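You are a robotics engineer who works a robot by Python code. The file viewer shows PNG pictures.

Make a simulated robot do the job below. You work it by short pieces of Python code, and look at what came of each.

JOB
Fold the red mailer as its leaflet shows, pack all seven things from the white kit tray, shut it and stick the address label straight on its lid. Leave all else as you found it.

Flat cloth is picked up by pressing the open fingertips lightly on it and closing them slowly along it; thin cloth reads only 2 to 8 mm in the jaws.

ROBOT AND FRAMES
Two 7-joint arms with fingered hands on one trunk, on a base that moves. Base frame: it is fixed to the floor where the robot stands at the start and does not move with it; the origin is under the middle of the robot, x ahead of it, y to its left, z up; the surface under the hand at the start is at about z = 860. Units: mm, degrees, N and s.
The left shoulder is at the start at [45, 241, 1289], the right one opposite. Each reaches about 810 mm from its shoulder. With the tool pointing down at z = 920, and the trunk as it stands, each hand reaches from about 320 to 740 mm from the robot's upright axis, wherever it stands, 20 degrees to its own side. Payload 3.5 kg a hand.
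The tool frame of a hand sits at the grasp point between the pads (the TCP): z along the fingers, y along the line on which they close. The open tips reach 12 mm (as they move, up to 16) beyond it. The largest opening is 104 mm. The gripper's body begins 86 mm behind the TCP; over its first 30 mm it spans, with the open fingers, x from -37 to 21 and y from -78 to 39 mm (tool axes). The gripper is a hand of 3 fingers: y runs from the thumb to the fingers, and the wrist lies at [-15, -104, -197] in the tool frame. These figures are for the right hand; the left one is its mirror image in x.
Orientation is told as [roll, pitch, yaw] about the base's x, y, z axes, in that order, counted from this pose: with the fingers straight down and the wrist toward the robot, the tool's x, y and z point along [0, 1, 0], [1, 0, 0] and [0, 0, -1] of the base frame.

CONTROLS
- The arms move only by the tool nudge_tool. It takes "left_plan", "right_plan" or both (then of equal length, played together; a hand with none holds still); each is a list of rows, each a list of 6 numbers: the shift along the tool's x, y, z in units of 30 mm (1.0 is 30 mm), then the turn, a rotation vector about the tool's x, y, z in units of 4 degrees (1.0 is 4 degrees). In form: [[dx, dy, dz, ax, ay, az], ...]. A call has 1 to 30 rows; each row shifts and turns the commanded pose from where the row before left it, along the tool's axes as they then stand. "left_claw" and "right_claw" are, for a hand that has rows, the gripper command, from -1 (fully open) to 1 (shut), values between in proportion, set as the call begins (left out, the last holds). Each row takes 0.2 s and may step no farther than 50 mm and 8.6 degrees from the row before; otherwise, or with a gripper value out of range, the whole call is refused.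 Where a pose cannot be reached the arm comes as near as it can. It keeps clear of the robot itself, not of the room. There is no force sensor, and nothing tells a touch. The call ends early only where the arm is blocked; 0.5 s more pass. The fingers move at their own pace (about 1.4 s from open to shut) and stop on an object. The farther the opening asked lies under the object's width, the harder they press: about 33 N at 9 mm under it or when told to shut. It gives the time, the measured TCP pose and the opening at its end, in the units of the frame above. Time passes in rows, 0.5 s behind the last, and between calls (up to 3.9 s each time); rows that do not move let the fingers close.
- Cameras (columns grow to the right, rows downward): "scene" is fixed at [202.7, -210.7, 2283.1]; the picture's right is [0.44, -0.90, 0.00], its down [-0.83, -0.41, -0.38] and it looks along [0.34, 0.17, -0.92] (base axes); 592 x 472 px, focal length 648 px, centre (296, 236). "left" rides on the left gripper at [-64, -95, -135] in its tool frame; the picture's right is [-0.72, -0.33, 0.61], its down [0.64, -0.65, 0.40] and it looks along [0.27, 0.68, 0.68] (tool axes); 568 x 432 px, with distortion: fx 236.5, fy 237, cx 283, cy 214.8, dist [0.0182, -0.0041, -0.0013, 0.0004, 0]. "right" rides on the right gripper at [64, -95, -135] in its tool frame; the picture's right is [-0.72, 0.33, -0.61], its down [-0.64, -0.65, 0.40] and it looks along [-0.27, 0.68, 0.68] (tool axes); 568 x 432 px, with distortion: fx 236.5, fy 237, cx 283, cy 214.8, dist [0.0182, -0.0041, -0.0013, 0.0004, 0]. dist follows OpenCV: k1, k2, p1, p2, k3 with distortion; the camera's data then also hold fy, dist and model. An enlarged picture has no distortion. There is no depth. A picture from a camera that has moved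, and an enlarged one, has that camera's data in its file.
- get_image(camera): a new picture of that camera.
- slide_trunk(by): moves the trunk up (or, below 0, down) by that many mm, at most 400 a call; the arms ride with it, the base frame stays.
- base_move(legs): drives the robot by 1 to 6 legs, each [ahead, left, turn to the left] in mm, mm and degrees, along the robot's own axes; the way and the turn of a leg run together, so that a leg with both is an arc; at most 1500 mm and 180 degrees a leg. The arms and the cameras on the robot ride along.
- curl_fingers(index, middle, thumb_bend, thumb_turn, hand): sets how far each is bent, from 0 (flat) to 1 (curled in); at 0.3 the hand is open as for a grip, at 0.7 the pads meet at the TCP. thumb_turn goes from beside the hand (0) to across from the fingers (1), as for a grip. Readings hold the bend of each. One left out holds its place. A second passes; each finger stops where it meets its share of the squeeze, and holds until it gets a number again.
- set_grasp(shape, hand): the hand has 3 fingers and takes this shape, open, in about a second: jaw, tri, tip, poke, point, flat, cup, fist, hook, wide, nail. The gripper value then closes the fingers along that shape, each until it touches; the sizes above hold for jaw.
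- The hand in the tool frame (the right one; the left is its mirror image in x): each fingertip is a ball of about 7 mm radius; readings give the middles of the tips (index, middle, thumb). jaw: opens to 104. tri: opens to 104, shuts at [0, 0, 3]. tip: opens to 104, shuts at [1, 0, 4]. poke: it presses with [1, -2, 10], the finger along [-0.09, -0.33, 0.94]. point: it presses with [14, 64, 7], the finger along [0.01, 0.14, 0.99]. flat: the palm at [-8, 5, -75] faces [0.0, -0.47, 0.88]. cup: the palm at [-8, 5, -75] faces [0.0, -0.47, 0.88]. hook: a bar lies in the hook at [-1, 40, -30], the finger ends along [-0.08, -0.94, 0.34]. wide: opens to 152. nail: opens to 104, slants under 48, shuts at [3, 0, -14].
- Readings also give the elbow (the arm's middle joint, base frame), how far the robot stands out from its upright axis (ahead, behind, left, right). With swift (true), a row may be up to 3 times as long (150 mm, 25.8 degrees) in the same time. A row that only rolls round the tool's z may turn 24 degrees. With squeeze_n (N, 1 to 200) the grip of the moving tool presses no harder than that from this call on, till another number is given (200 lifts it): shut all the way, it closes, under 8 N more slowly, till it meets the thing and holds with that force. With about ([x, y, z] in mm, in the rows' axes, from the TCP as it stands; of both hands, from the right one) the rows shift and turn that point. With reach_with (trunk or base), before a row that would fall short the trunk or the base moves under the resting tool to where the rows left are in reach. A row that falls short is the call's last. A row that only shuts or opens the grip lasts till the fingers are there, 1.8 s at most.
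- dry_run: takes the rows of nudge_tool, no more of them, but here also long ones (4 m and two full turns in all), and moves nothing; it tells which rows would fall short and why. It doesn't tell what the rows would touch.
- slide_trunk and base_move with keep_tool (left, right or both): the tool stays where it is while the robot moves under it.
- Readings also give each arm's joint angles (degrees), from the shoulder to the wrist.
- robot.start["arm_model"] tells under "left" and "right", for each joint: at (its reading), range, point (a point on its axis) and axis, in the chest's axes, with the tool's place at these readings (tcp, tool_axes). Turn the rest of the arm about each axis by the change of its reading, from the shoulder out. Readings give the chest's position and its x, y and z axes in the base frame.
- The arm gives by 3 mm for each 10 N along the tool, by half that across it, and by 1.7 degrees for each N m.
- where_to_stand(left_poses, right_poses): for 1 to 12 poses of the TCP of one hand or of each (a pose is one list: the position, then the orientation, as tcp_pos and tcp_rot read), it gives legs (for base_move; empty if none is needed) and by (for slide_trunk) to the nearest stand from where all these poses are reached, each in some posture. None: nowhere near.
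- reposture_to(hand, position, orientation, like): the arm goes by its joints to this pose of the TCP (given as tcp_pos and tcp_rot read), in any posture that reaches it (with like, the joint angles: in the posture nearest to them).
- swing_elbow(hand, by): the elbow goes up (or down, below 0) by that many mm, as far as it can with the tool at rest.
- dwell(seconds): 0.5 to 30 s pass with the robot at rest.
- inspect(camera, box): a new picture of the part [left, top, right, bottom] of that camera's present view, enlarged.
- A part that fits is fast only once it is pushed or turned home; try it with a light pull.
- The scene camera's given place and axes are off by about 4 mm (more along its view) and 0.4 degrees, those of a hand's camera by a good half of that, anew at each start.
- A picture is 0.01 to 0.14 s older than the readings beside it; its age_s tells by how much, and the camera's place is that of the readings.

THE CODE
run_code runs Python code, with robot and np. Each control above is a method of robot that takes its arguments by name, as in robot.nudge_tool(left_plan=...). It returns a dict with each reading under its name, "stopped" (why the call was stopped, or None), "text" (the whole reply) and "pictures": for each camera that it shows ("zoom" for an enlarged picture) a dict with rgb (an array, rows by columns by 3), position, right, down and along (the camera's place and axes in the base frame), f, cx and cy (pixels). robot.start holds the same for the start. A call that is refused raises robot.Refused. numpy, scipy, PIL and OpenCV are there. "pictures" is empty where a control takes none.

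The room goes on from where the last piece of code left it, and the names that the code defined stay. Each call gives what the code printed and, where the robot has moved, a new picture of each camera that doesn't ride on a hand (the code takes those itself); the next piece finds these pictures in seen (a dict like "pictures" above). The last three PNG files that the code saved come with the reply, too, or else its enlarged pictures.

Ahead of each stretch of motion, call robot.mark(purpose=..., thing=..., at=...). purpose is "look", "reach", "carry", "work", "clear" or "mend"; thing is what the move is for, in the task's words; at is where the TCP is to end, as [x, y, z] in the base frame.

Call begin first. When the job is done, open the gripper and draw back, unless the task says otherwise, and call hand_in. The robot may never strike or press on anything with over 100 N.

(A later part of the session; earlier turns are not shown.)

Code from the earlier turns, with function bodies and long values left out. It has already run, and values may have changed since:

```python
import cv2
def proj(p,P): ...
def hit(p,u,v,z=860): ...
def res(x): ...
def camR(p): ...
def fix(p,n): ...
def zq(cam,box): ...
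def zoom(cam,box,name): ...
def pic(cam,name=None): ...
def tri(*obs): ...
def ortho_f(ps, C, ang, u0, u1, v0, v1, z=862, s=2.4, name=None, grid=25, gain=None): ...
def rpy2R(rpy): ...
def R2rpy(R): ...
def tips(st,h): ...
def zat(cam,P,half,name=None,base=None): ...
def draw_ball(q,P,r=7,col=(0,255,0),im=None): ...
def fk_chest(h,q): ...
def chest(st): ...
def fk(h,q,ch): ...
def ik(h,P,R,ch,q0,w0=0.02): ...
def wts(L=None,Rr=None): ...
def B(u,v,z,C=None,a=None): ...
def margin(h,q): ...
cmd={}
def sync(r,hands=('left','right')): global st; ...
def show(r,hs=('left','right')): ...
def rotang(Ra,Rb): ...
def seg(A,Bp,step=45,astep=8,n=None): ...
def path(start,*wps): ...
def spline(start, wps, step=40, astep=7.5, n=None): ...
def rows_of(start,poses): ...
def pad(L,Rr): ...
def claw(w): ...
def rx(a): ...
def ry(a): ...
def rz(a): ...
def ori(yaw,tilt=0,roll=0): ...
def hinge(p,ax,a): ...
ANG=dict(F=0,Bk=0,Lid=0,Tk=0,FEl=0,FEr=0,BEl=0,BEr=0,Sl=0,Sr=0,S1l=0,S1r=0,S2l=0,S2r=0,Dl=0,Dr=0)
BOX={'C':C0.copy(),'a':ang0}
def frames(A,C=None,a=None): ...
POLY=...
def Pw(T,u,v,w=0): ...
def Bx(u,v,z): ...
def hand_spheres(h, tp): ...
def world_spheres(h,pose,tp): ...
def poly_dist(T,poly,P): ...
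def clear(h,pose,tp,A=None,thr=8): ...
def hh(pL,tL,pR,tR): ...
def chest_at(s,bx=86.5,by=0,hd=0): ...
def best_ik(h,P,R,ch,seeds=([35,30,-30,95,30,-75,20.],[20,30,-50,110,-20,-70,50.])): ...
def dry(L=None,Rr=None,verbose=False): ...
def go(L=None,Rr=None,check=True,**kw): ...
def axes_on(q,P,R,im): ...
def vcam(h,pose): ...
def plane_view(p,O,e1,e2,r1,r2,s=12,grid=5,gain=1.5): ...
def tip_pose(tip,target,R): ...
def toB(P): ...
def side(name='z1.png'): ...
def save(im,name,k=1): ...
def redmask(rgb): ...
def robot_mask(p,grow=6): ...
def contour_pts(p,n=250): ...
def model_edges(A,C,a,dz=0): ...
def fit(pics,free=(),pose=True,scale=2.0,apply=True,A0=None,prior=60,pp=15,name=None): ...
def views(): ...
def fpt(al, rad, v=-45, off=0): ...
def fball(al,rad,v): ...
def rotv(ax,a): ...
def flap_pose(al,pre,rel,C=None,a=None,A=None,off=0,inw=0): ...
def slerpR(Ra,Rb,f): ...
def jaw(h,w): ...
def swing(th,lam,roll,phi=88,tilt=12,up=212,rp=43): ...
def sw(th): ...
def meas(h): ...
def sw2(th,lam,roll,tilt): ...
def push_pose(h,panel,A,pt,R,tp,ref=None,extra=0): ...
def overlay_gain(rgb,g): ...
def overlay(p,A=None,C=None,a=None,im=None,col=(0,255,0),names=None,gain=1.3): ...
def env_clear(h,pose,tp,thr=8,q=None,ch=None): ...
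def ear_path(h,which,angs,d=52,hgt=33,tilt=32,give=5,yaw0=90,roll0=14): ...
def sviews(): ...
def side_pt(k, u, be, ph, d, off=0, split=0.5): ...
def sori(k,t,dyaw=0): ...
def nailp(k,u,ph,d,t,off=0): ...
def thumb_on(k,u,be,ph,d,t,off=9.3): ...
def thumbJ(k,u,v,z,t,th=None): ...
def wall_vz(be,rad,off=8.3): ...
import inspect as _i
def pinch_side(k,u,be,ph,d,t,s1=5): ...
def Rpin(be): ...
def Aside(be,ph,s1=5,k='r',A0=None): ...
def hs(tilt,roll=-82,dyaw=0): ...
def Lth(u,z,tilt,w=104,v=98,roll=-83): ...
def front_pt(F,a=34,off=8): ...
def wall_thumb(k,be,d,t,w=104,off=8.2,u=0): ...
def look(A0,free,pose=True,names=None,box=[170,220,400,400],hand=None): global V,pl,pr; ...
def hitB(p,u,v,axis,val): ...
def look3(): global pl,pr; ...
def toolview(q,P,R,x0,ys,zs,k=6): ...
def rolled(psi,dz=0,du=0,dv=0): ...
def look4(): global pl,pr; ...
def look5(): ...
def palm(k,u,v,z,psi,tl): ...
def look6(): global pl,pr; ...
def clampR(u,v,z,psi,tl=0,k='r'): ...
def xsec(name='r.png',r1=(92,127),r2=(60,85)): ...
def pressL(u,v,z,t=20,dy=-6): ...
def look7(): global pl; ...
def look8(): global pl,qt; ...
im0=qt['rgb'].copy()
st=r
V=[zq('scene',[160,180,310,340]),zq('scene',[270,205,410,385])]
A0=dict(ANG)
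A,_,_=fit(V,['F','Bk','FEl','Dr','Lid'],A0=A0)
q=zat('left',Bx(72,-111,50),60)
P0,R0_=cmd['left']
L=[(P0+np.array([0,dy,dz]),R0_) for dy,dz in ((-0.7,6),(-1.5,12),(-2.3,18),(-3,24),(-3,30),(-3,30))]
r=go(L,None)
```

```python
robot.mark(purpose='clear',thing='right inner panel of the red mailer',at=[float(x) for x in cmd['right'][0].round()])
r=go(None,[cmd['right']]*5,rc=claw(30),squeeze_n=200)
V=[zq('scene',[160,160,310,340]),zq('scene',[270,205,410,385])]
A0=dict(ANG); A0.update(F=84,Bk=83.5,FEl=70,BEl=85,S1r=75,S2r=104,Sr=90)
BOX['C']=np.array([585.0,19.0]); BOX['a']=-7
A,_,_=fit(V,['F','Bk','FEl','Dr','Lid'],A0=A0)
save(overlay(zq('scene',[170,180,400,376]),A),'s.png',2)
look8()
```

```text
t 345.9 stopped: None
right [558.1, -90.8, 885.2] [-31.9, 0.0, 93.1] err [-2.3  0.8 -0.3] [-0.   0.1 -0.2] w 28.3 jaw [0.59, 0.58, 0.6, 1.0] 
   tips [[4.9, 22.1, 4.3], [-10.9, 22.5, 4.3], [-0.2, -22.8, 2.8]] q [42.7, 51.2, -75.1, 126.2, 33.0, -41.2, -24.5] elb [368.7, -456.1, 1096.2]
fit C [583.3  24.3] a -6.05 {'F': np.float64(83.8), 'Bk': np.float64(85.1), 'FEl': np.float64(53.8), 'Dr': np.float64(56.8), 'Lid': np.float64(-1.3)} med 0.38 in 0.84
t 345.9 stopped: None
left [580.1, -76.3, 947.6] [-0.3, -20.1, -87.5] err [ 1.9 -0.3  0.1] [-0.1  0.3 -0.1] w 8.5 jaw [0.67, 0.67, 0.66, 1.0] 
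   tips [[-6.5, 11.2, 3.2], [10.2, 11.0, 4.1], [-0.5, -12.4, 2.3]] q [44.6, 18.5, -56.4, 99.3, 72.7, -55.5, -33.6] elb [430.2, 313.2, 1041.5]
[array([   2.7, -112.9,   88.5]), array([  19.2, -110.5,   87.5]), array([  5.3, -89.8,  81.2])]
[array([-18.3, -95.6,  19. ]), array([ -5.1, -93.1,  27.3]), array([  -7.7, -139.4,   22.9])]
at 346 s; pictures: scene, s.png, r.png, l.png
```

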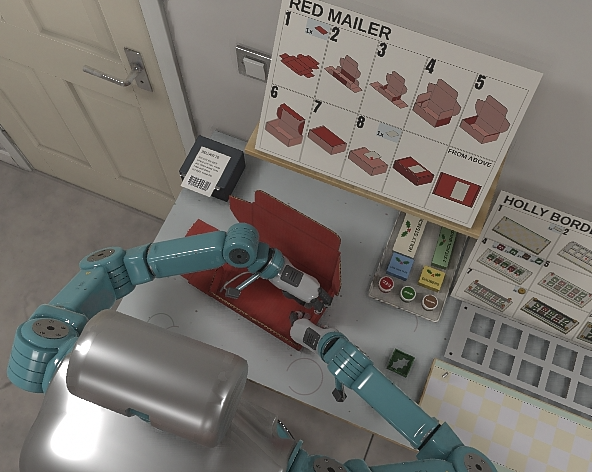

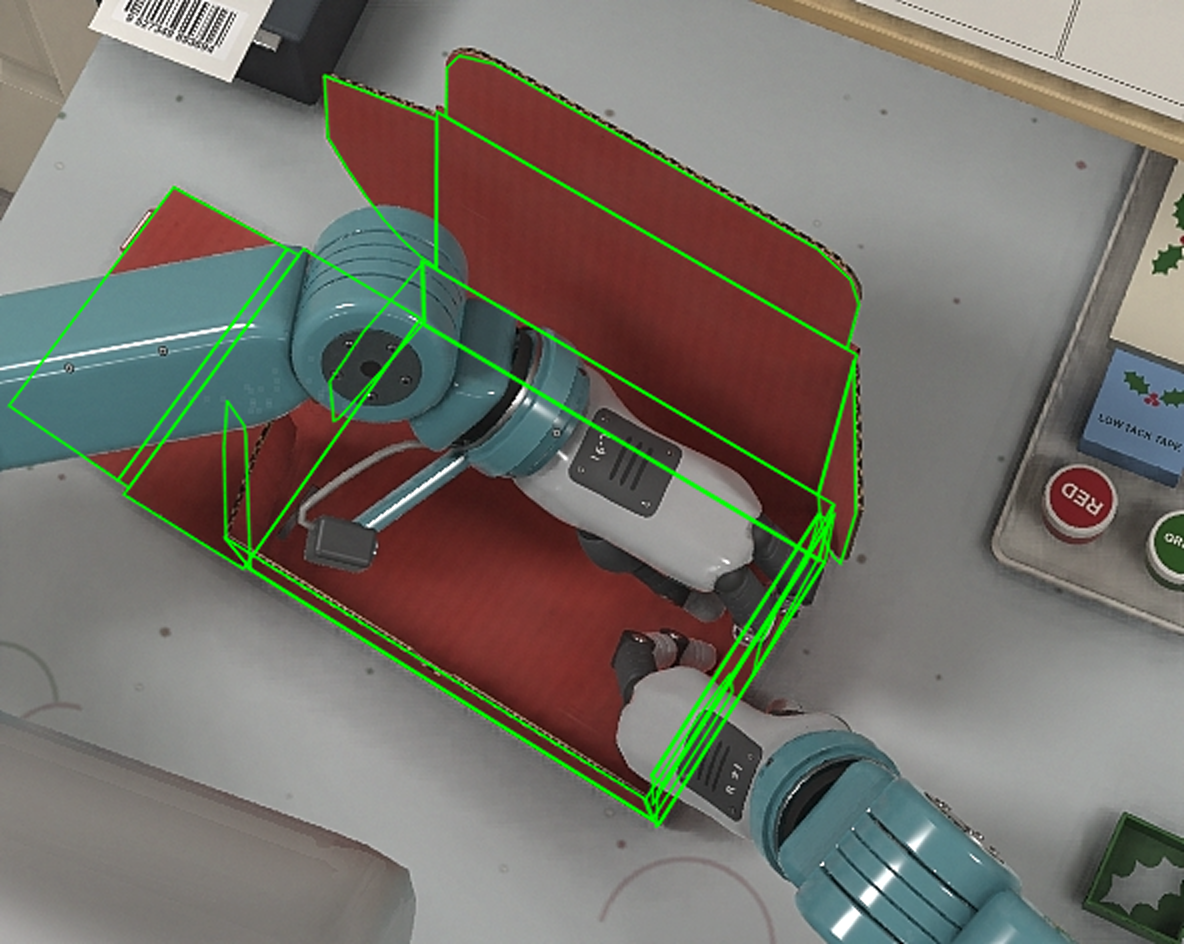

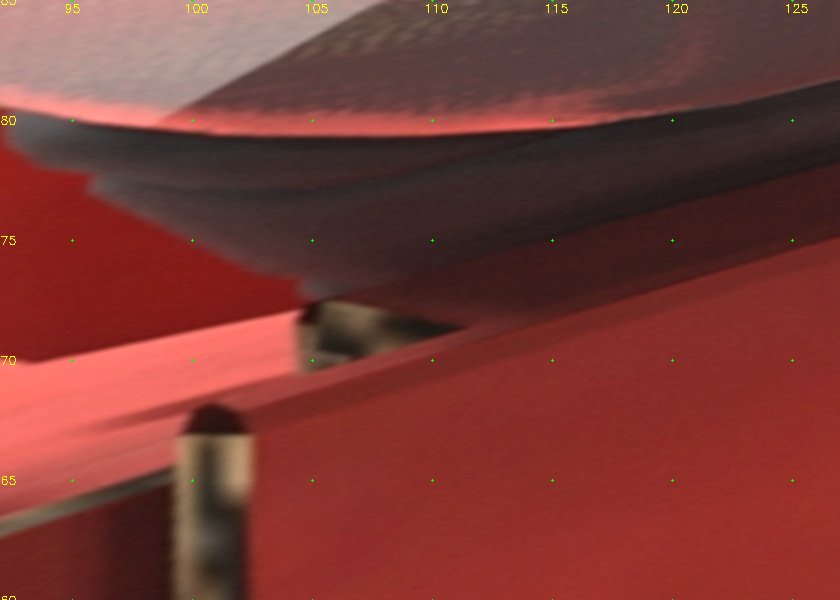

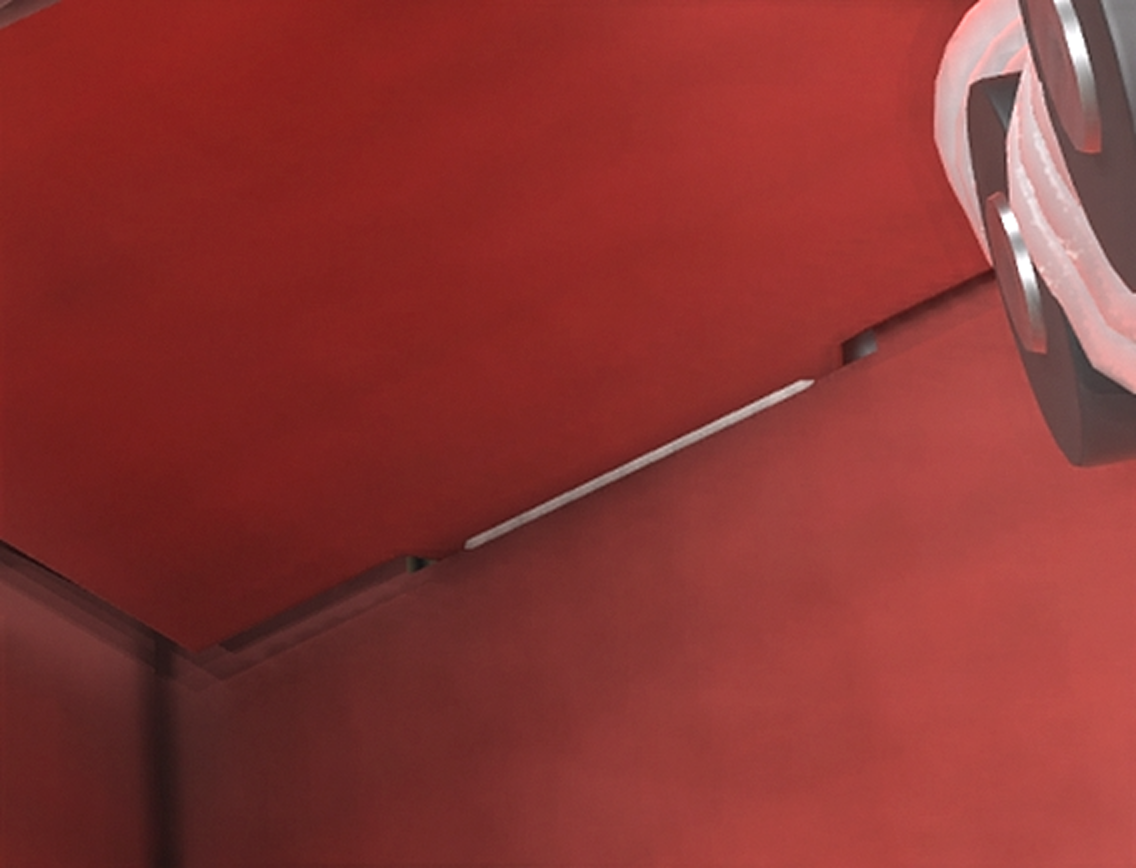

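```python
ANG.update(Sr=90,S1r=79,S2r=100.5,FEr=90,BEr=90,FEl=84,BEl=84,F=84,Bk=84.5,Lid=-0.5)
q=zq('scene',[100,150,220,330]); save(ortho_f(q,(380,800),(200,420),860) if False else q['rgb'],'s.png',2)
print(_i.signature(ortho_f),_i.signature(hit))
g=q['rgb'].astype(float)
pts=[]
for x in range(420,720,20):
    ys=np.arange(310,360,0.25); uv=np.array([proj(q,[x,y,860]) for y in ys]).astype(np.float32)
    if uv.min()<0 or uv[:,0].max()>g.shape[1] or uv[:,1].max()>g.shape[0]: continue
    c=cv2.remap(q['rgb'],uv[None,:,0],uv[None,:,1],cv2.INTER_LINEAR)[0].astype(float); b=c[:,2]; d=-np.gradient(np.convolve(b,np.ones(5)/5,'same'))[4:-4]
    print(x,ys[4+d.argmax()],round(d.max(),1),c[20].round(),c[-20].round())
```

```text
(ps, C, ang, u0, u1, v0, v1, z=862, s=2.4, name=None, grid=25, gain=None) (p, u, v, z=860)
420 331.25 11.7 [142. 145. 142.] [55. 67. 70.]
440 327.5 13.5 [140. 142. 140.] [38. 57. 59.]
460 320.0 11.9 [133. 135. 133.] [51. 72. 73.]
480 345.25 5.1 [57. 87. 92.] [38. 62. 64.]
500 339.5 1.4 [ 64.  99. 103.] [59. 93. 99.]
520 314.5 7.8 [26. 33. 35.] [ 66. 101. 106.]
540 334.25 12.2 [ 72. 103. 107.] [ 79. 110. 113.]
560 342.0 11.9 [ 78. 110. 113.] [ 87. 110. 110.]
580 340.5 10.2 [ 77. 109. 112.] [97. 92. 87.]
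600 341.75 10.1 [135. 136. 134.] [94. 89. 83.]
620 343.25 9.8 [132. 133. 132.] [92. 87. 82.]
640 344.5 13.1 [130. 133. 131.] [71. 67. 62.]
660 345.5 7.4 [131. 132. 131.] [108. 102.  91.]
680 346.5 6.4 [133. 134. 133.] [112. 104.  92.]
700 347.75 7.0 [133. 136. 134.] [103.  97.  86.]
at 346 s; pictures: s.png
```

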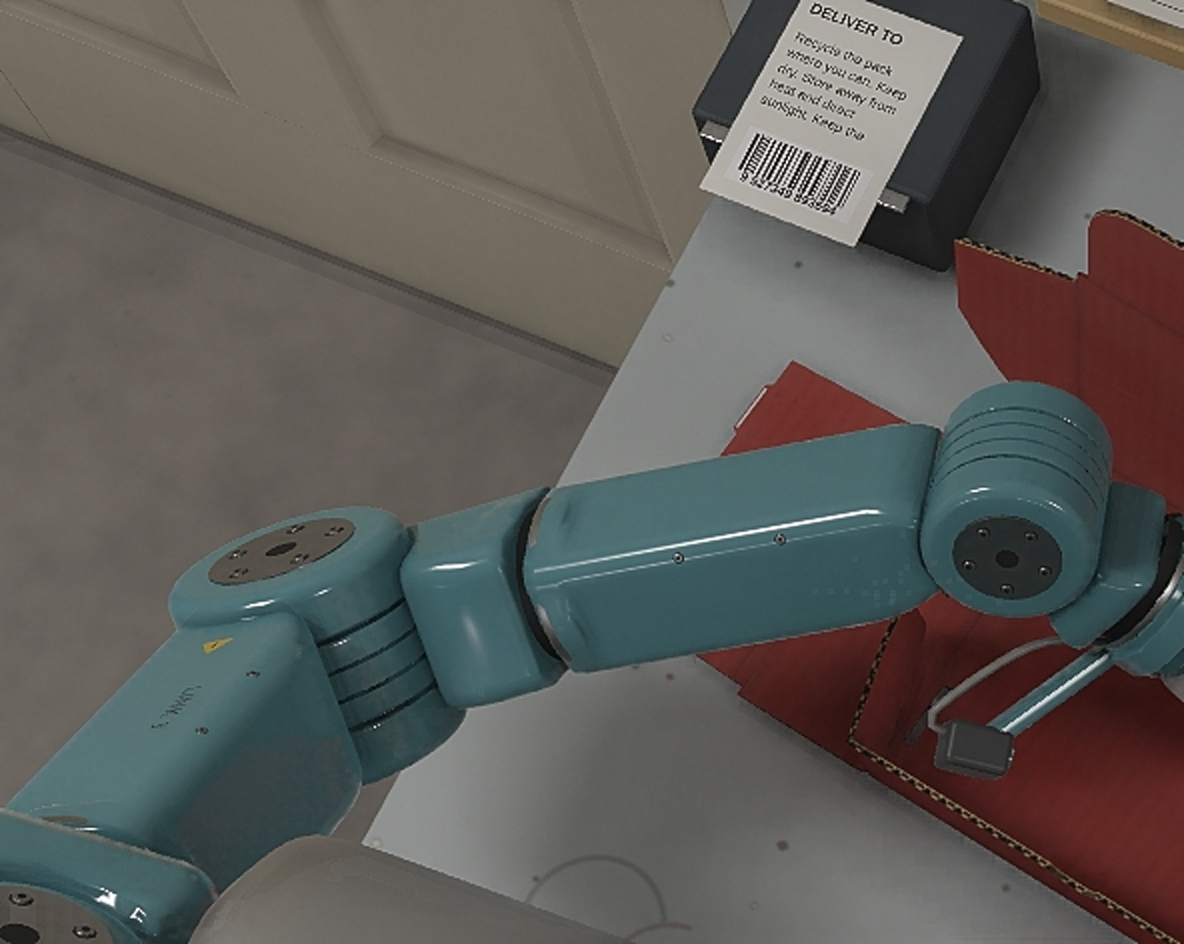

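```python
print(BOX, ANG)
print(cmd)
p=pic('scene'); save(p['rgb'],'s.png',2)
```

```text
{'C': array([583.31,  24.34]), 'a': np.float64(-6.054521026614469)} {'F': 84, 'Bk': 84.5, 'Lid': -0.5, 'Tk': np.float64(-0.4779044224361413), 'FEl': 84, 'FEr': 90, 'BEl': 84, 'BEr': 90, 'Sl': 0, 'Sr': 90, 'S1l': 0, 'S1r': 79, 'S2l': 0, 'S2r': 100.5, 'Dl': np.float64(-1.2609277320458405), 'Dr': np.float64(56.840482590988515)}
{'left': (array([578.17, -76.04, 947.5 ]), array([[ 1.  ,  0.04,  0.01],
       [ 0.04, -0.94, -0.34],
       [ 0.  ,  0.34, -0.94]])), 'right': (array([560.37, -91.58, 885.48]), array([[-0.85, -0.06,  0.53],
       [-0.05,  1.  ,  0.03],
       [-0.53, -0.  , -0.85]]))}
at 346 s; pictures: s.png
```

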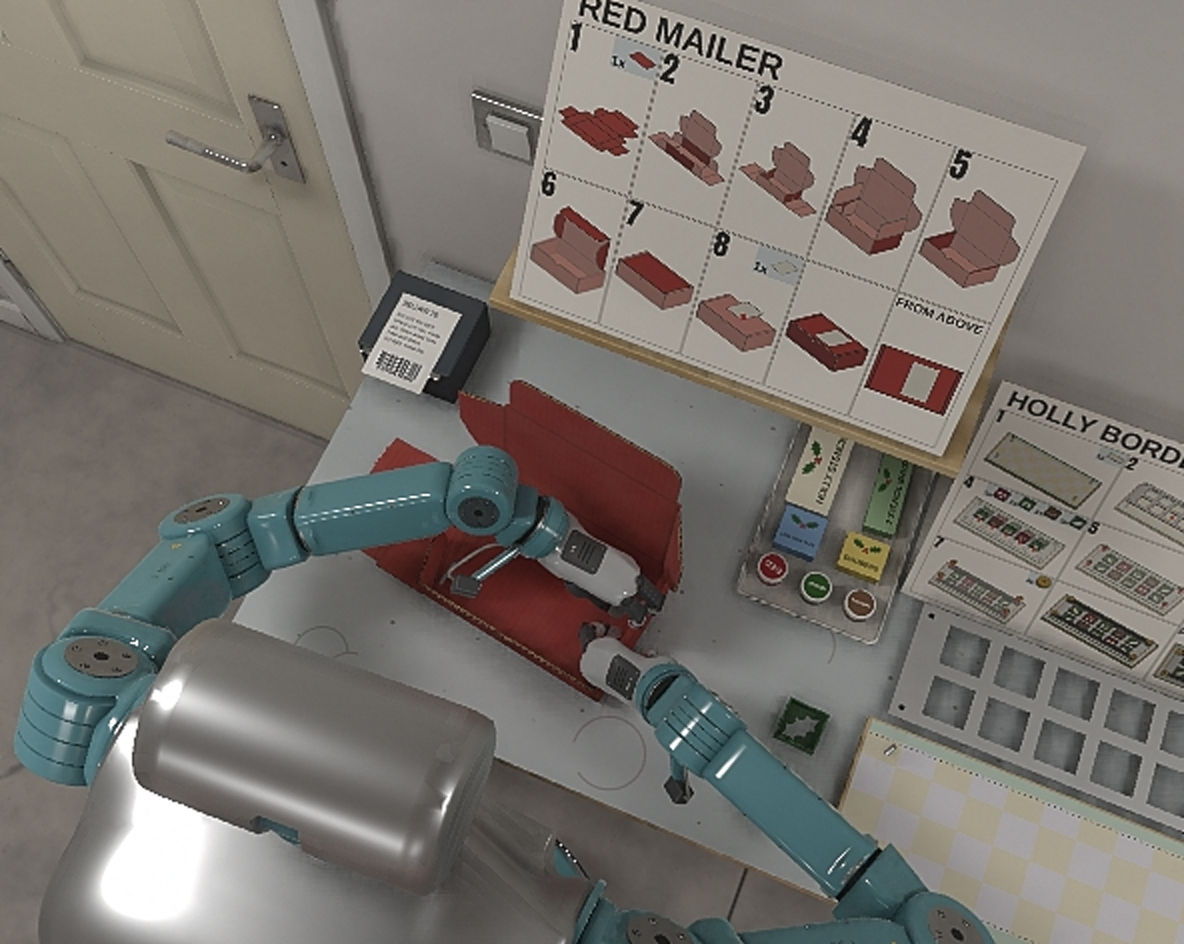

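```python
print(jaw('left',104), jaw('left',50))
print(st.keys())
```

```text
[[-6, 59.0, 4], [11, 59.0, 4], [0, -59.0, 3]] [[-6, 32.0, 4], [11, 32.0, 4], [0, -32.0, 3]]
dict_keys(['stopped', 'text', 't', 'left_tcp_pos', 'left_tcp_rot', 'left_grip_width', 'left_shape', 'left_bend', 'left_fingertips', 'left_joint angles', 'left_elbow', 'right_tcp_pos', 'right_tcp_rot', 'right_grip_width', 'right_shape', 'right_bend', 'right_fingertips', 'right_joint angles', 'right_elbow', "right joints allow a turn about the tool's z of", 'trunk travel left (down, up)', 'robot x, y, heading', 'stands out', 'chest position', 'chest axes', 'pictures'])
at 346 s; pictures: none, as the robot has not moved
```

```python
BOX_now=dict(C=BOX['C'].copy(),a=BOX['a'])
def ftip(w): return np.array([2.5,w/2+7,4.0])
def liftP(be,d,off=8.2):
    b=np.radians(be); return np.array([116+d*np.cos(b)+off*np.sin(b),1.1+d*np.sin(b)-off*np.cos(b)])
def rollP(al,e,be=92,off=8.2):
    b=np.radians(be); H=np.array([116+69.6*np.cos(b),1.1+69.6*np.sin(b)]); g=b+np.radians(min(al,118))
    if al>118: H=H+6.7*np.array([np.cos(g),np.sin(g)]); e=e-6.7; g=b+np.radians(al)
    return H+e*np.array([np.cos(g),np.sin(g)])+off*np.array([np.sin(g),-np.cos(g)])
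def fpose(vz,t,w=104,u=0,dyaw=0): return tip_pose(ftip(w),Bx(u,vz[0],vz[1]),sori('l',t,dyaw))
BOX['C']=np.array([560.,115.]); BOX['a']=-2.
key=[('pre',fpose((275,-12),45)),('under',fpose((244,-12),45)),('b30',fpose(liftP(30,126),45)),('b60',fpose(liftP(60,124),42)),('b92',fpose(liftP(92,122),35)),('a45',fpose(rollP(45,52),30)),('a90',fpose(rollP(90,52),25)),('a135',fpose(rollP(135,52),10)),('a160',fpose(rollP(160,52),0)),('clamp',(Bx(0,110,22),sori('l',0)))]
for bx,by in ((183,0),(183,100),(183,160)):
    chh=chest_at(-30,bx,by); print('base',bx,by,chh[0])
    for n,(P,R) in key:
        q,e=best_ik('left',P,R,chh); print('  ',n,P.round(),q.round(),round(e,1),env_clear('left',(P,R),jaw('left',104),q=q,ch=chh))
BOX.update(C=BOX_now['C'].copy(),a=BOX_now['a'])
```

```text
base 183 0 [ 218.1    0.  1259.4]
   pre [569. 434. 809.] [  42.   42.  -24.   11.  111. -113. -138.] 58.2 
   under [568. 403. 809.] [  42.   40.  -32.   11.  119. -112. -137.] 43.7 
   b30 [567. 389. 878.] [ 54.  44. -97.  14.  -3. 115.  43.] 8.3 
   b60 [566. 347. 928.] [ 44.  62. -64.  58. -22.  93.  60.] 0.0 
   b92 [563. 286. 953.] [ 16.  46.  -4.  84. 118. -95. -87.] 0.0 
   a45 [562. 249. 946.] [ 15.  41.  -2.  93. 108. -93. -80.] 0.0 
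   a90 [562. 231. 916.] [ 15.  42.  -9.  95. 104. -86. -80.] 0.0 
   a135 [562. 245. 893.] [ 17.  44. -15. 100.  91. -85. -73.] 0.0 
   a160 [563. 260. 891.] [ 20.  47. -19. 104.  84. -85. -67.] 0.0 
   clamp [564. 225. 882.] [ 21.  42. -21. 105.  79. -85. -63.] 0.0 
base 183 100 [ 218.1  100.  1259.4]
   pre [569. 434. 809.] [  42.   34.  -30.   11.  117. -111. -136.] 15.9 
   under [568. 403. 809.] [  42.   30.  -20.   12.  108. -111. -135.] 4.3 
   b30 [567. 389. 878.] [ 40.  54. -63.  56. -23.  88.  57.] 0.0 
   b60 [566. 347. 928.] [ 16.  38.  -5.  80. 117. -95. -91.] 0.0 
   b92 [563. 286. 953.] [ 15.  35.  -6.  97. 107. -87. -76.] 0.0 
   a45 [562. 249. 946.] [ 16.  32. -10. 103.  99. -84. -70.] 0.0 
   a90 [562. 231. 916.] [ 17.  32. -17. 103.  93. -80. -69.] 0.0 
   a135 [562. 245. 893.] [ 22.  35. -25. 106.  80. -80. -60.] 0.0 
   a160 [563. 260. 891.] [ 26.  37. -31. 109.  74. -83. -53.] 0.0 
   clamp [564. 225. 882.] [ 29.  34. -36. 108.  70. -81. -50.] 0.0 
base 183 160 [ 218.1  160.  1259.4]
   pre [569. 434. 809.] [ 43.  38. -72.  29. -22.  97.  45.] 0.1 
   under [568. 403. 809.] [ 39.  41. -66.  41. -25.  88.  49.] 0.0 
   b30 [567. 389. 878.] [ 39.  54. -64.  68. -23.  76.  59.] 0.0 
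   b60 [566. 347. 928.] [ 14.  31.  -4.  88. 110. -90. -85.] 0.1 
   b92 [563. 286. 953.] [ 16.  25.  -7. 102.  97. -87. -70.] 0.0 
   a45 [562. 249. 946.] [ 19.  27. -17. 105.  92. -79. -64.] 0.0 
   a90 [562. 231. 916.] [ 20.  26. -22. 104.  85. -77. -63.] 0.0 
   a135 [562. 245. 893.] [ 25.  29. -32. 107.  74. -78. -53.] 0.0 
   a160 [563. 260. 891.] [ 31.  31. -39. 109.  68. -81. -45.] 0.0 
   clamp [564. 225. 882.] [ 33.  27. -43. 106.  65. -79. -43.] 0.0
at 346 s; pictures: none, as the robot has not moved
```

```python
def ik1(h,P,R,ch,q0): return best_ik(h,P,R,ch,seeds=(list(q0),))
BOX['C']=np.array([560.,115.]); BOX['a']=-2.
for by,dy,t0 in ((200,0,45),(200,20,45),(160,25,45),(120,30,45),(200,20,55),(160,30,55)):
    key=[('pre',fpose((275,-12),t0,dyaw=dy)),('under',fpose((244,-12),t0,dyaw=dy)),('b30',fpose(liftP(30,126),t0,dyaw=dy)),('b60',fpose(liftP(60,124),42,dyaw=dy/2)),('b92',fpose(liftP(92,122),35))]
    chh=chest_at(-30,178,by); print('by',by,'dyaw',dy,'t',t0); q=[20,30,-20,100,90,-80,-70.]
    for n,(P,R) in key[::-1]:
        q,e=ik1('left',P,R,chh,q); print('  ',n,P.round(),q.round(),round(e,1),env_clear('left',(P,R),jaw('left',104),q=q,ch=chh))
    q=st['right_joint angles']
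    for v in (-112,-22):
        P,R=clampR(-15,v,7,10); q,e=ik1('right',P,R,chh,q); print('   R',P.round(),q.round(),round(e,1))
BOX.update(C=BOX_now['C'].copy(),a=BOX_now['a'])
```

```text
by 200 dyaw 0 t 45
   b92 [563. 286. 953.] [ 19.  26. -16. 102.  97. -78. -68.] 0.0 
   b60 [566. 347. 928.] [ 16.  28.  -9.  90. 108. -86. -83.] 0.0 
   b30 [567. 389. 878.] [ 18.  30. -11.  73. 114. -91. -98.] 0.0 
   under [568. 403. 809.] [  26.   30.  -23.   49.  119.  -92. -116.] 0.0 
   pre [569. 434. 809.] [  31.   34.  -35.   41.  129.  -94. -122.] 0.0 
   R [539.   4. 870.] [ 44.  65. -70. 119.  78. -42. -48.] 0.0
   R [542.  94. 870.] [ 45.  49. -70. 119.  61. -50. -30.] 0.0
by 200 dyaw 20 t 45
   b92 [563. 286. 953.] [ 19.  26. -16. 102.  97. -78. -68.] 0.0 
   b60 [558. 346. 928.] [  6.  28.  -3. 100. 105. -76. -79.] 0.0 
   b30 [552. 386. 878.] [ -3.  25.   4.  93. 108. -74. -91.] 0.0 
   under [552. 400. 809.] [   2.   22.    3.   75.  108.  -79. -105.] 0.0 
   pre [553. 431. 809.] [   4.   25.    4.   70.  110.  -83. -107.] 0.0 
   R [539.   4. 870.] [ 44.  65. -70. 119.  78. -42. -48.] 0.0
   R [542.  94. 870.] [ 45.  49. -70. 119.  61. -50. -30.] 0.0
by 160 dyaw 25 t 45
   b92 [563. 286. 953.] [ 18.  30. -12. 101. 102. -81. -71.] 0.0 
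   b60 [556. 345. 928.] [  3.  30.   2.  99. 108. -78. -81.] 0.0 
   b30 [548. 384. 878.] [ -6.  26.  10.  93. 110. -74. -92.] 0.0 
   under [549. 399. 809.] [  -1.   24.    8.   74.  110.  -79. -106.] 0.0 
   pre [550. 430. 809.] [   1.   26.   10.   69.  112.  -83. -108.] 0.0 
   R [539.   4. 870.] [ 47.  59. -73. 120.  70. -44. -38.] 0.0
   R [542.  94. 870.] [ 47.  42. -73. 117.  56. -52. -23.] 0.0
by 120 dyaw 30 t 45
   b92 [563. 286. 953.] [ 17.  33.  -8.  98. 105. -85. -74.] 0.0 
   b60 [554. 345. 928.] [  1.  32.   7.  97. 111. -81. -83.] 0.0 
   b30 [545. 382. 878.] [ -9.  26.  16.  92. 112. -75. -93.] 0.0 
   under [545. 397. 809.] [  -3.   24.   14.   73.  111.  -80. -107.] 0.0 
   pre [546. 428. 809.] [  -0.   27.   15.   66.  113.  -84. -109.] 0.0 
   R [539.   4. 870.] [ 48.  52. -74. 120.  63. -47. -29.] 0.0
   R [542.  94. 870.] [ 49.  35. -75. 115.  52. -54. -18.] 0.0
by 200 dyaw 20 t 55
   b92 [563. 286. 953.] [ 19.  26. -16. 102.  97. -78. -68.] 0.0 
   b60 [558. 346. 928.] [  6.  28.  -3. 100. 105. -76. -79.] 0.0 
   b30 [554. 379. 871.] [  -0.   20.    6.   83.  115.  -80. -101.] 0.0 
   under [555. 393. 802.] [   7.   19.    4.   60.  114.  -88. -116.] 0.0 
   pre [556. 424. 802.] [   9.   23.    3.   54.  117.  -90. -118.] 0.0 
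   R [539.   4. 870.] [ 44.  65. -70. 119.  78. -42. -48.] 0.0
   R [542.  94. 870.] [ 45.  49. -70. 119.  61. -50. -30.] 0.0
by 160 dyaw 30 t 55
   b92 [563. 286. 953.] [ 18.  30. -12. 101. 102. -81. -71.] 0.0 
   b60 [554. 345. 928.] [  1.  30.   3. 101. 107. -76. -80.] 0.0 
   b30 [548. 376. 871.] [  -7.   18.   14.   87.  115.  -77. -101.] 0.0 
   under [549. 390. 802.] [   0.   18.   12.   65.  116.  -84. -115.] 0.0 
   pre [550. 421. 802.] [   3.   21.   14.   59.  117.  -88. -117.] 0.0 
   R [539.   4. 870.] [ 47.  59. -73. 120.  70. -44. -38.] 0.0
   R [542.  94. 870.] [ 47.  42. -73. 117.  56. -52. -23.] 0.0
at 346 s; pictures: none, as the robot has not moved
```

```python
Lw=[(np.array([574,-55,985.]),ori(-87,22)),(np.array([556,120,1015.]),ori(-76,28)),(np.array([548,295,985.]),ori(-64,38))]
Lp=spline(cmd['left'],Lw,step=42)
Rup=(cmd['right'][0]+np.array([-6,2,78.]),clampR(-15,-15,7,14)[1])
Rp=[cmd['right']]*2+spline(cmd['right'],[(cmd['right'][0]+np.array([-3,0,40.]),slerpR(cmd['right'][1],Rup[1],0.3)),Rup],n=len(Lp)-4)
Rp=Rp+[Rp[-1]]*(len(Lp)-len(Rp))
for a,b in zip(Lp,Rp):
    print(a[0].round(),b[0].round(),hh(a,jaw('left',60),b,jaw('right',45)),'|',clear('left',a,jaw('left',104)),'|',clear('right',b,jaw('right',45),thr=4))
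for dy in (30,60,90,115):
    b=(Rup[0]+[0,dy,0],Rup[1]); print(dy,clear('right',b,jaw('right',45),thr=15))
b=clampR(-15,-15,8,14); print(b[0],clear('right',b,jaw('right',45),thr=15))
print(dry(Lp,Rp))
```

```text
[574. -57. 984.] [560. -92. 885.] (22, 'tipI', 'palm') |  | FEr-palm:0.5 Sr-palm:-1.4 S1r-palm:-2.6 S2r-palm:-2.6
[570. -28. 996.] [560. -92. 885.] (31, 'tipI', 'palm') |  | FEr-palm:0.5 Sr-palm:-1.4 S1r-palm:-2.6 S2r-palm:-2.6
[ 566.   11. 1005.] [559. -92. 907.] (40, 'tipI', 'palm') |  | 
[ 561.   54. 1011.] [557. -92. 924.] (63, 'tipI', 'finger') |  | 
[ 558.   98. 1015.] [556. -91. 937.] (95, 'tipI', 'finger') |  | 
[ 555.  138. 1015.] [556. -91. 949.] (129, 'tipI', 'finger') |  | 
[ 553.  177. 1012.] [555. -90. 958.] (164, 'finger', 'finger') |  | 
[ 551.  216. 1006.] [554. -90. 963.] (201, 'finger', 'finger') |  | 
[549. 256. 997.] [554. -90. 963.] (240, 'finger', 'finger') |  | 
[548. 295. 985.] [554. -90. 963.] (279, 'finger', 'finger') |  | 
30 
60 
90 
115 
[564.16  11.29 870.43] base-finger:7.8 base-tipI:-3.5 base-tipM:0.6 base-thumb:10.5 base-tipT:-1.1 table-finger:9.4 table-tipI:-1.9 table-tipM:2.2 table-thumb:12.1 table-tipT:0.5
True
at 346 s; pictures: scene
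```

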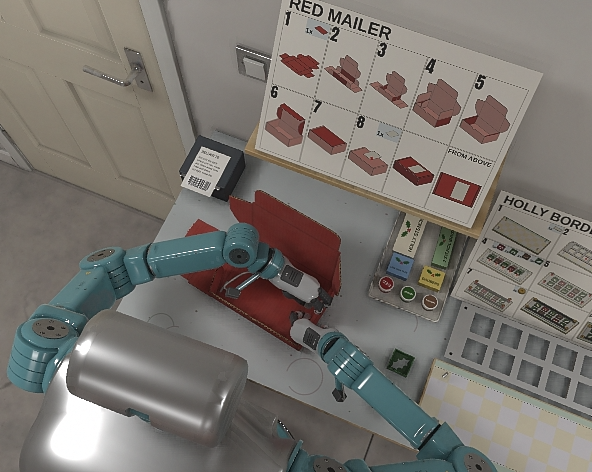

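```python
Rup=(cmd['right'][0]+np.array([-2,0,80.]),clampR(-15,-15,7,8)[1])
Rp=[cmd['right']]*2+spline(cmd['right'],[(cmd['right'][0]+np.array([-3,0,40.]),slerpR(cmd['right'][1],Rup[1],0.3)),Rup],n=len(Lp)-3)
Rp=Rp+[Rp[-1]]*(len(Lp)-len(Rp))
for b in Rp: print(clear('right',b,jaw('right',45),thr=6),env_clear('right',b,jaw('right',45)))
for dy in (30,60,90,115): print(dy,clear('right',(Rup[0]+[0,dy,0],Rup[1]),jaw('right',45),thr=15))
robot.mark(purpose='clear',thing='red mailer, right wall',at=[float(x) for x in Lp[-1][0]])
go(Lp,Rp,lc=-1,rc=claw(48))
robot.mark(purpose='reach',thing='red mailer, left side flap',at=[548,410,985])
r=robot.base_move(legs=[[0,115,0]]); sync(r); show(r); print(r['robot x, y, heading'],r['chest position'])
```

```text
FEr-palm:0.5 Sr-palm:-1.4 S1r-palm:-2.6 S1r-finger:5.5 S2r-palm:-2.6 S2r-finger:5.5 
FEr-palm:0.5 Sr-palm:-1.4 S1r-palm:-2.6 S1r-finger:5.5 S2r-palm:-2.6 S2r-finger:5.5 
 
 
 
 
 
 
 
 
30 
60 
90 
115 
t 348.6 stopped: None
left [548.8, 294.9, 985.7] [-0.2, -38.0, -64.2] err [ 0.8 -0.1  0.7] [-0.1  0.1 -0.3] w 94.6 jaw [0.31, 0.3, 0.35, 0.97] 
   tips [[-6.7, 57.3, 2.8], [10.9, 59.1, 4.1], [0.0, -59.9, 1.3]] q [-18.8, 60.1, 11.7, 107.5, 134.6, -54.8, -85.4] elb [197.3, 499.4, 1117.0]
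right [556.8, -91.9, 965.2] [-8.3, -0.1, 83.9] err [-1.6 -0.3 -0.3] [ 0.1 -0.3 -0. ] w 44.9 jaw [0.52, 0.52, 0.53, 1.0] 
   tips [[7.3, 32.1, 4.2], [-11.0, 30.6, 3.6], [-0.6, -31.6, 2.4]] q [58.5, 48.5, -68.3, 125.3, 68.5, -59.8, -16.1] elb [417.7, -448.8, 1135.6]
t 350.1 stopped: None
left [549.2, 416.1, 983.8] [-0.4, -38.2, -64.0] err [0. 0. 0.] [0. 0. 0.] w 94.6 jaw [0.31, 0.3, 0.35, 0.97] 
   tips [[-6.7, 57.3, 2.8], [10.9, 59.1, 4.1], [0.0, -59.9, 1.3]] q [-18.7, 60.0, 11.6, 107.5, 134.5, -54.9, -85.3] elb [197.6, 622.0, 1116.6]
right [557.8, 30.1, 965.3] [-8.2, 0.1, 83.9] err [0. 0. 0.] [0. 0. 0.] w 44.9 jaw [0.52, 0.52, 0.53, 1.0] 
   tips [[7.3, 32.1, 4.2], [-11.0, 30.6, 3.6], [0.3, -31.6, 3.0]] q [58.5, 48.4, -68.3, 125.1, 68.5, -59.8, -16.2] elb [415.2, -329.2, 1138.2]
[180.8, 118.0, 0.3] [212.5, 121.1, 1261.1]
at 351 s; pictures: scene
```

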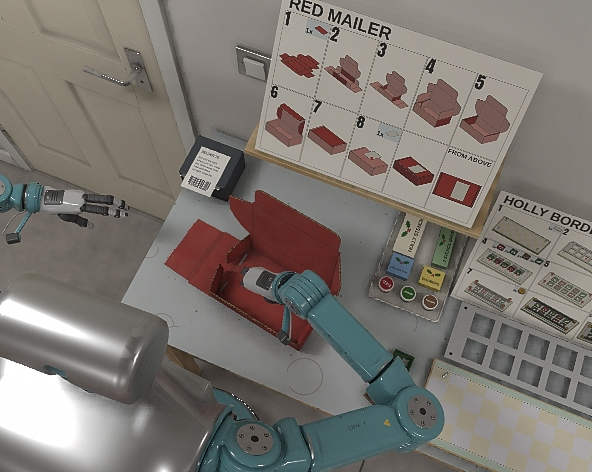

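```python
ch=chest(st)
V=[zq('scene',[160,180,310,340]),zq('scene',[270,205,410,385])]
A,C_,a_=fit(V,['F','Bk','Lid','Tk','FEl','BEl','Dl','Dr'],apply=False)
pl=pic('left'); pr=pic('right')
save(overlay(V[0],ANG),'s.png',2); save(overlay(pr,ANG),'r.png',2); save(overlay(pl,ANG),'l.png',2)
```

```text
fit C [583.4  24.3] a -6.12 {'F': np.float64(83.8), 'Bk': np.float64(84.1), 'Lid': np.float64(-0.1), 'Tk': np.float64(0.1), 'FEl': np.float64(76.9), 'BEl': np.float64(74.3), 'Dl': np.float64(0.4), 'Dr': np.float64(57.2)} med 0.39 in 0.87
at 356 s; pictures: s.png, r.png, l.png
```

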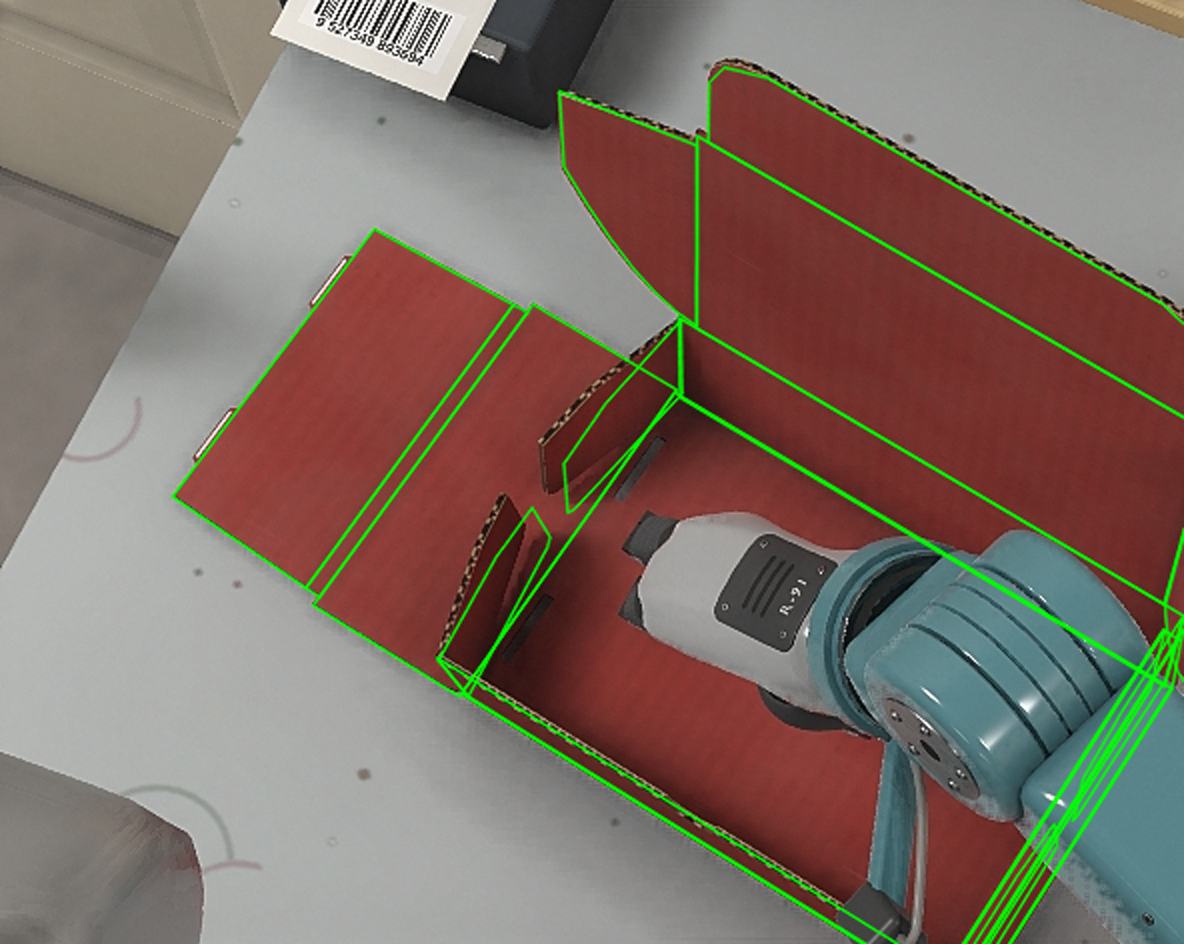

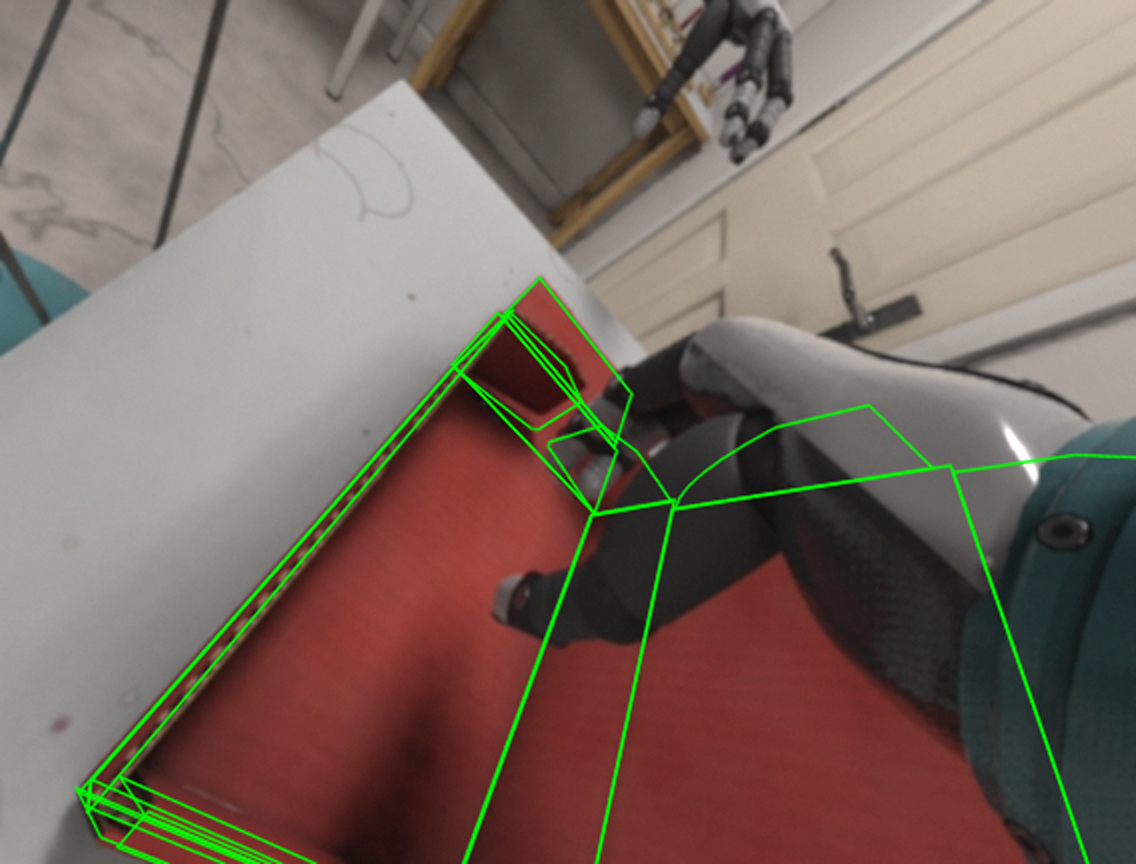

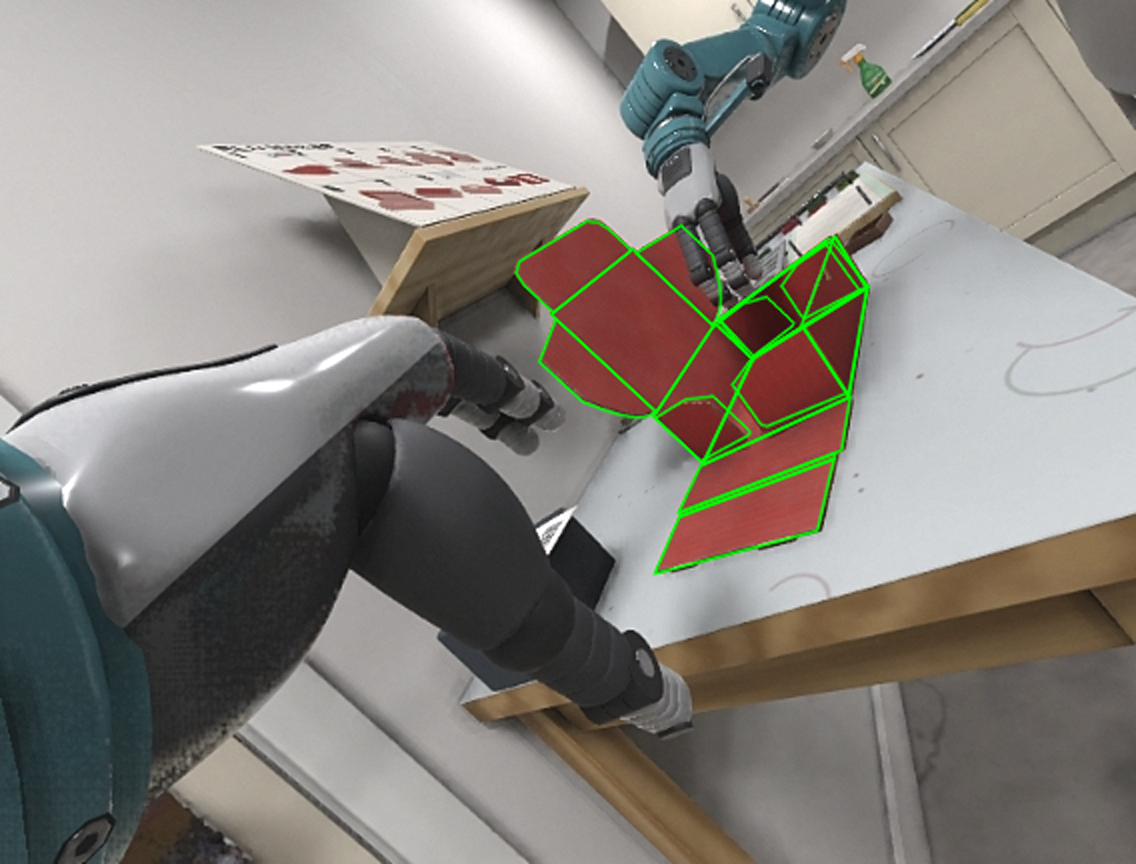

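```python
import linecache
print(jaw.__code__.co_filename)
ks=[k for k in linecache.cache if k.startswith(jaw.__code__.co_filename[:4])]
print(len(ks),ks[:3],ks[-3:])
print(POLY['FEl'],POLY['BEl'])
for e in (75,80,85,88):
    A=dict(ANG,FEl=e,BEl=e); T=frames(A)
    print(e,[toB(Pw(T['FEl'],*p[:2],0)).round(1).tolist() for p in POLY['FEl']])
```

```text
code52
148 ['code0', 'code1', 'code2'] ['code145', 'code146', 'code147']
[(-77.3, 113), (-77.3, 179), (-81, 182.5), (-125.5, 182.5), (-138, 157.5), (-141, 113)] [(77.8, 113), (77.8, 179), (81, 182.5), (125.8, 182.5), (138.5, 157.5), (141.3, 113)]
75 [[-74.6, 113.0, 3.8], [-11.2, 130.1, 10.4], [-8.2, 131.0, 14.5], [-12.9, 131.0, 58.7], [-38.2, 124.5, 68.6], [-81.3, 113.0, 67.1]]
80 [[-74.6, 113.0, 3.8], [-10.0, 124.5, 10.6], [-6.9, 125.1, 14.6], [-11.6, 125.1, 58.9], [-37.4, 120.7, 68.7], [-81.3, 113.0, 67.1]]
85 [[-74.6, 113.0, 3.8], [-9.2, 118.8, 10.7], [-6.1, 119.1, 14.7], [-10.8, 119.1, 59.0], [-36.9, 116.9, 68.8], [-81.3, 113.0, 67.1]]
88 [[-74.6, 113.0, 3.8], [-9.0, 115.3, 10.7], [-5.9, 115.4, 14.7], [-10.6, 115.4, 59.0], [-36.7, 114.6, 68.8], [-81.3, 113.0, 67.1]]
at 356 s; pictures: none, as the robot has not moved
```

```python
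ANG.update(F=83.8,Bk=84.2,Lid=0,Tk=0,FEl=76,BEl=74.5,Dl=0,Dr=57); BOX['C']=np.array([583.4,24.3]); BOX['a']=-6.1
def holdR(u,v,z,psi=3):   # TCP in the box frame
    R=rz(BOX['a'])@ry(-psi)@rz(-BOX['a'])@sori('r',-0.6); return (Bx(u,v,z),R)
tp=[[6,51,3.7],[-11,51,4],[0,-52,2.4]]
wp=[holdR(-22,-28,85,6),holdR(-21,-41,45,4),holdR(-20,-44,20)]
Rr=spline(cmd['right'],wp,step=25)+[holdR(-20,-46.5,14.5),holdR(-20,-47,10),holdR(-20,-47,7.3)]
for p in Rr: print(toB(p[0]).round(),clear('right',p,tp,thr=5),'|',env_clear('right',p,tp))
robot.mark(purpose='reach',thing='red mailer, hold the base',at=[float(x) for x in Rr[-1][0].round()])
go(None,Rr,rc=claw(89))
print([toB(t).round(1) for t in tips(st,'right')])
pl=pic('left'); q=zat('left',Bx(-20,-100,20),40,base=pl); save(q['rgb'],'l.png',2); pr=pic('right'); save(pr['rgb'],'r.png',2)
```

```text
[-23. -17.  95.]  | 
[-22. -30.  82.]  | 
[-21. -37.  62.]  | 
[-21. -42.  41.] FEr-thumb:1.1 Sr-thumb:3.3 S1r-thumb:-2.7 S2r-thumb:-3.3 | 
[-20. -44.  20.] FEr-thumb:-3.4 Sr-thumb:-0.8 S1r-thumb:-5.7 S2r-thumb:-7.4 | 
[-20. -47.  14.] base-tipI:1.4 base-tipM:1.9 base-tipT:4.0 FEr-thumb:-6.3 Sr-thumb:-3.3 S1r-thumb:-4.8 S2r-thumb:-10.0 S2r-tipT:2.6 table-tipI:3.0 table-tipM:3.5 | 
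[-20. -47.  10.] base-tipI:-3.1 base-tipM:-2.6 base-tipT:-0.5 FEr-thumb:-6.8 Sr-thumb:-3.8 S1r-thumb:-8.4 S2r-thumb:-10.5 S2r-tipT:2.0 table-tipI:-1.5 table-tipM:-1.0 table-tipT:1.1 | 
[-20. -47.   7.] base-tipI:-5.8 base-tipM:-5.3 base-tipT:-3.2 FEr-thumb:-6.8 Sr-thumb:-3.8 S1r-thumb:-10.0 S2r-thumb:-10.6 S2r-tipT:2.0 table-tipI:-4.2 table-tipM:-3.7 table-tipT:-1.6 | 
t 358.9 stopped: None
right [559.8, -21.9, 874.1] [-3.3, -0.5, 84.0] err [ 1.3 -1.6  6.8] [ 1.1 -0.4  0.1] w 90.0 jaw [0.36, 0.37, 0.34, 0.98] 
   tips [[5.8, 50.7, 3.7], [-10.5, 51.1, 3.3], [0.3, -51.2, 3.3]] q [49.0, 52.6, -70.7, 112.1, 76.5, -49.1, -35.9] elb [381.8, -347.2, 1118.7]
[array([-24.2,   2.3,  10.5]), array([-8. ,  2.7, 11.9]), array([-18.6, -99.6,  10.3])]
at 362 s; pictures: scene, l.png, r.png
```

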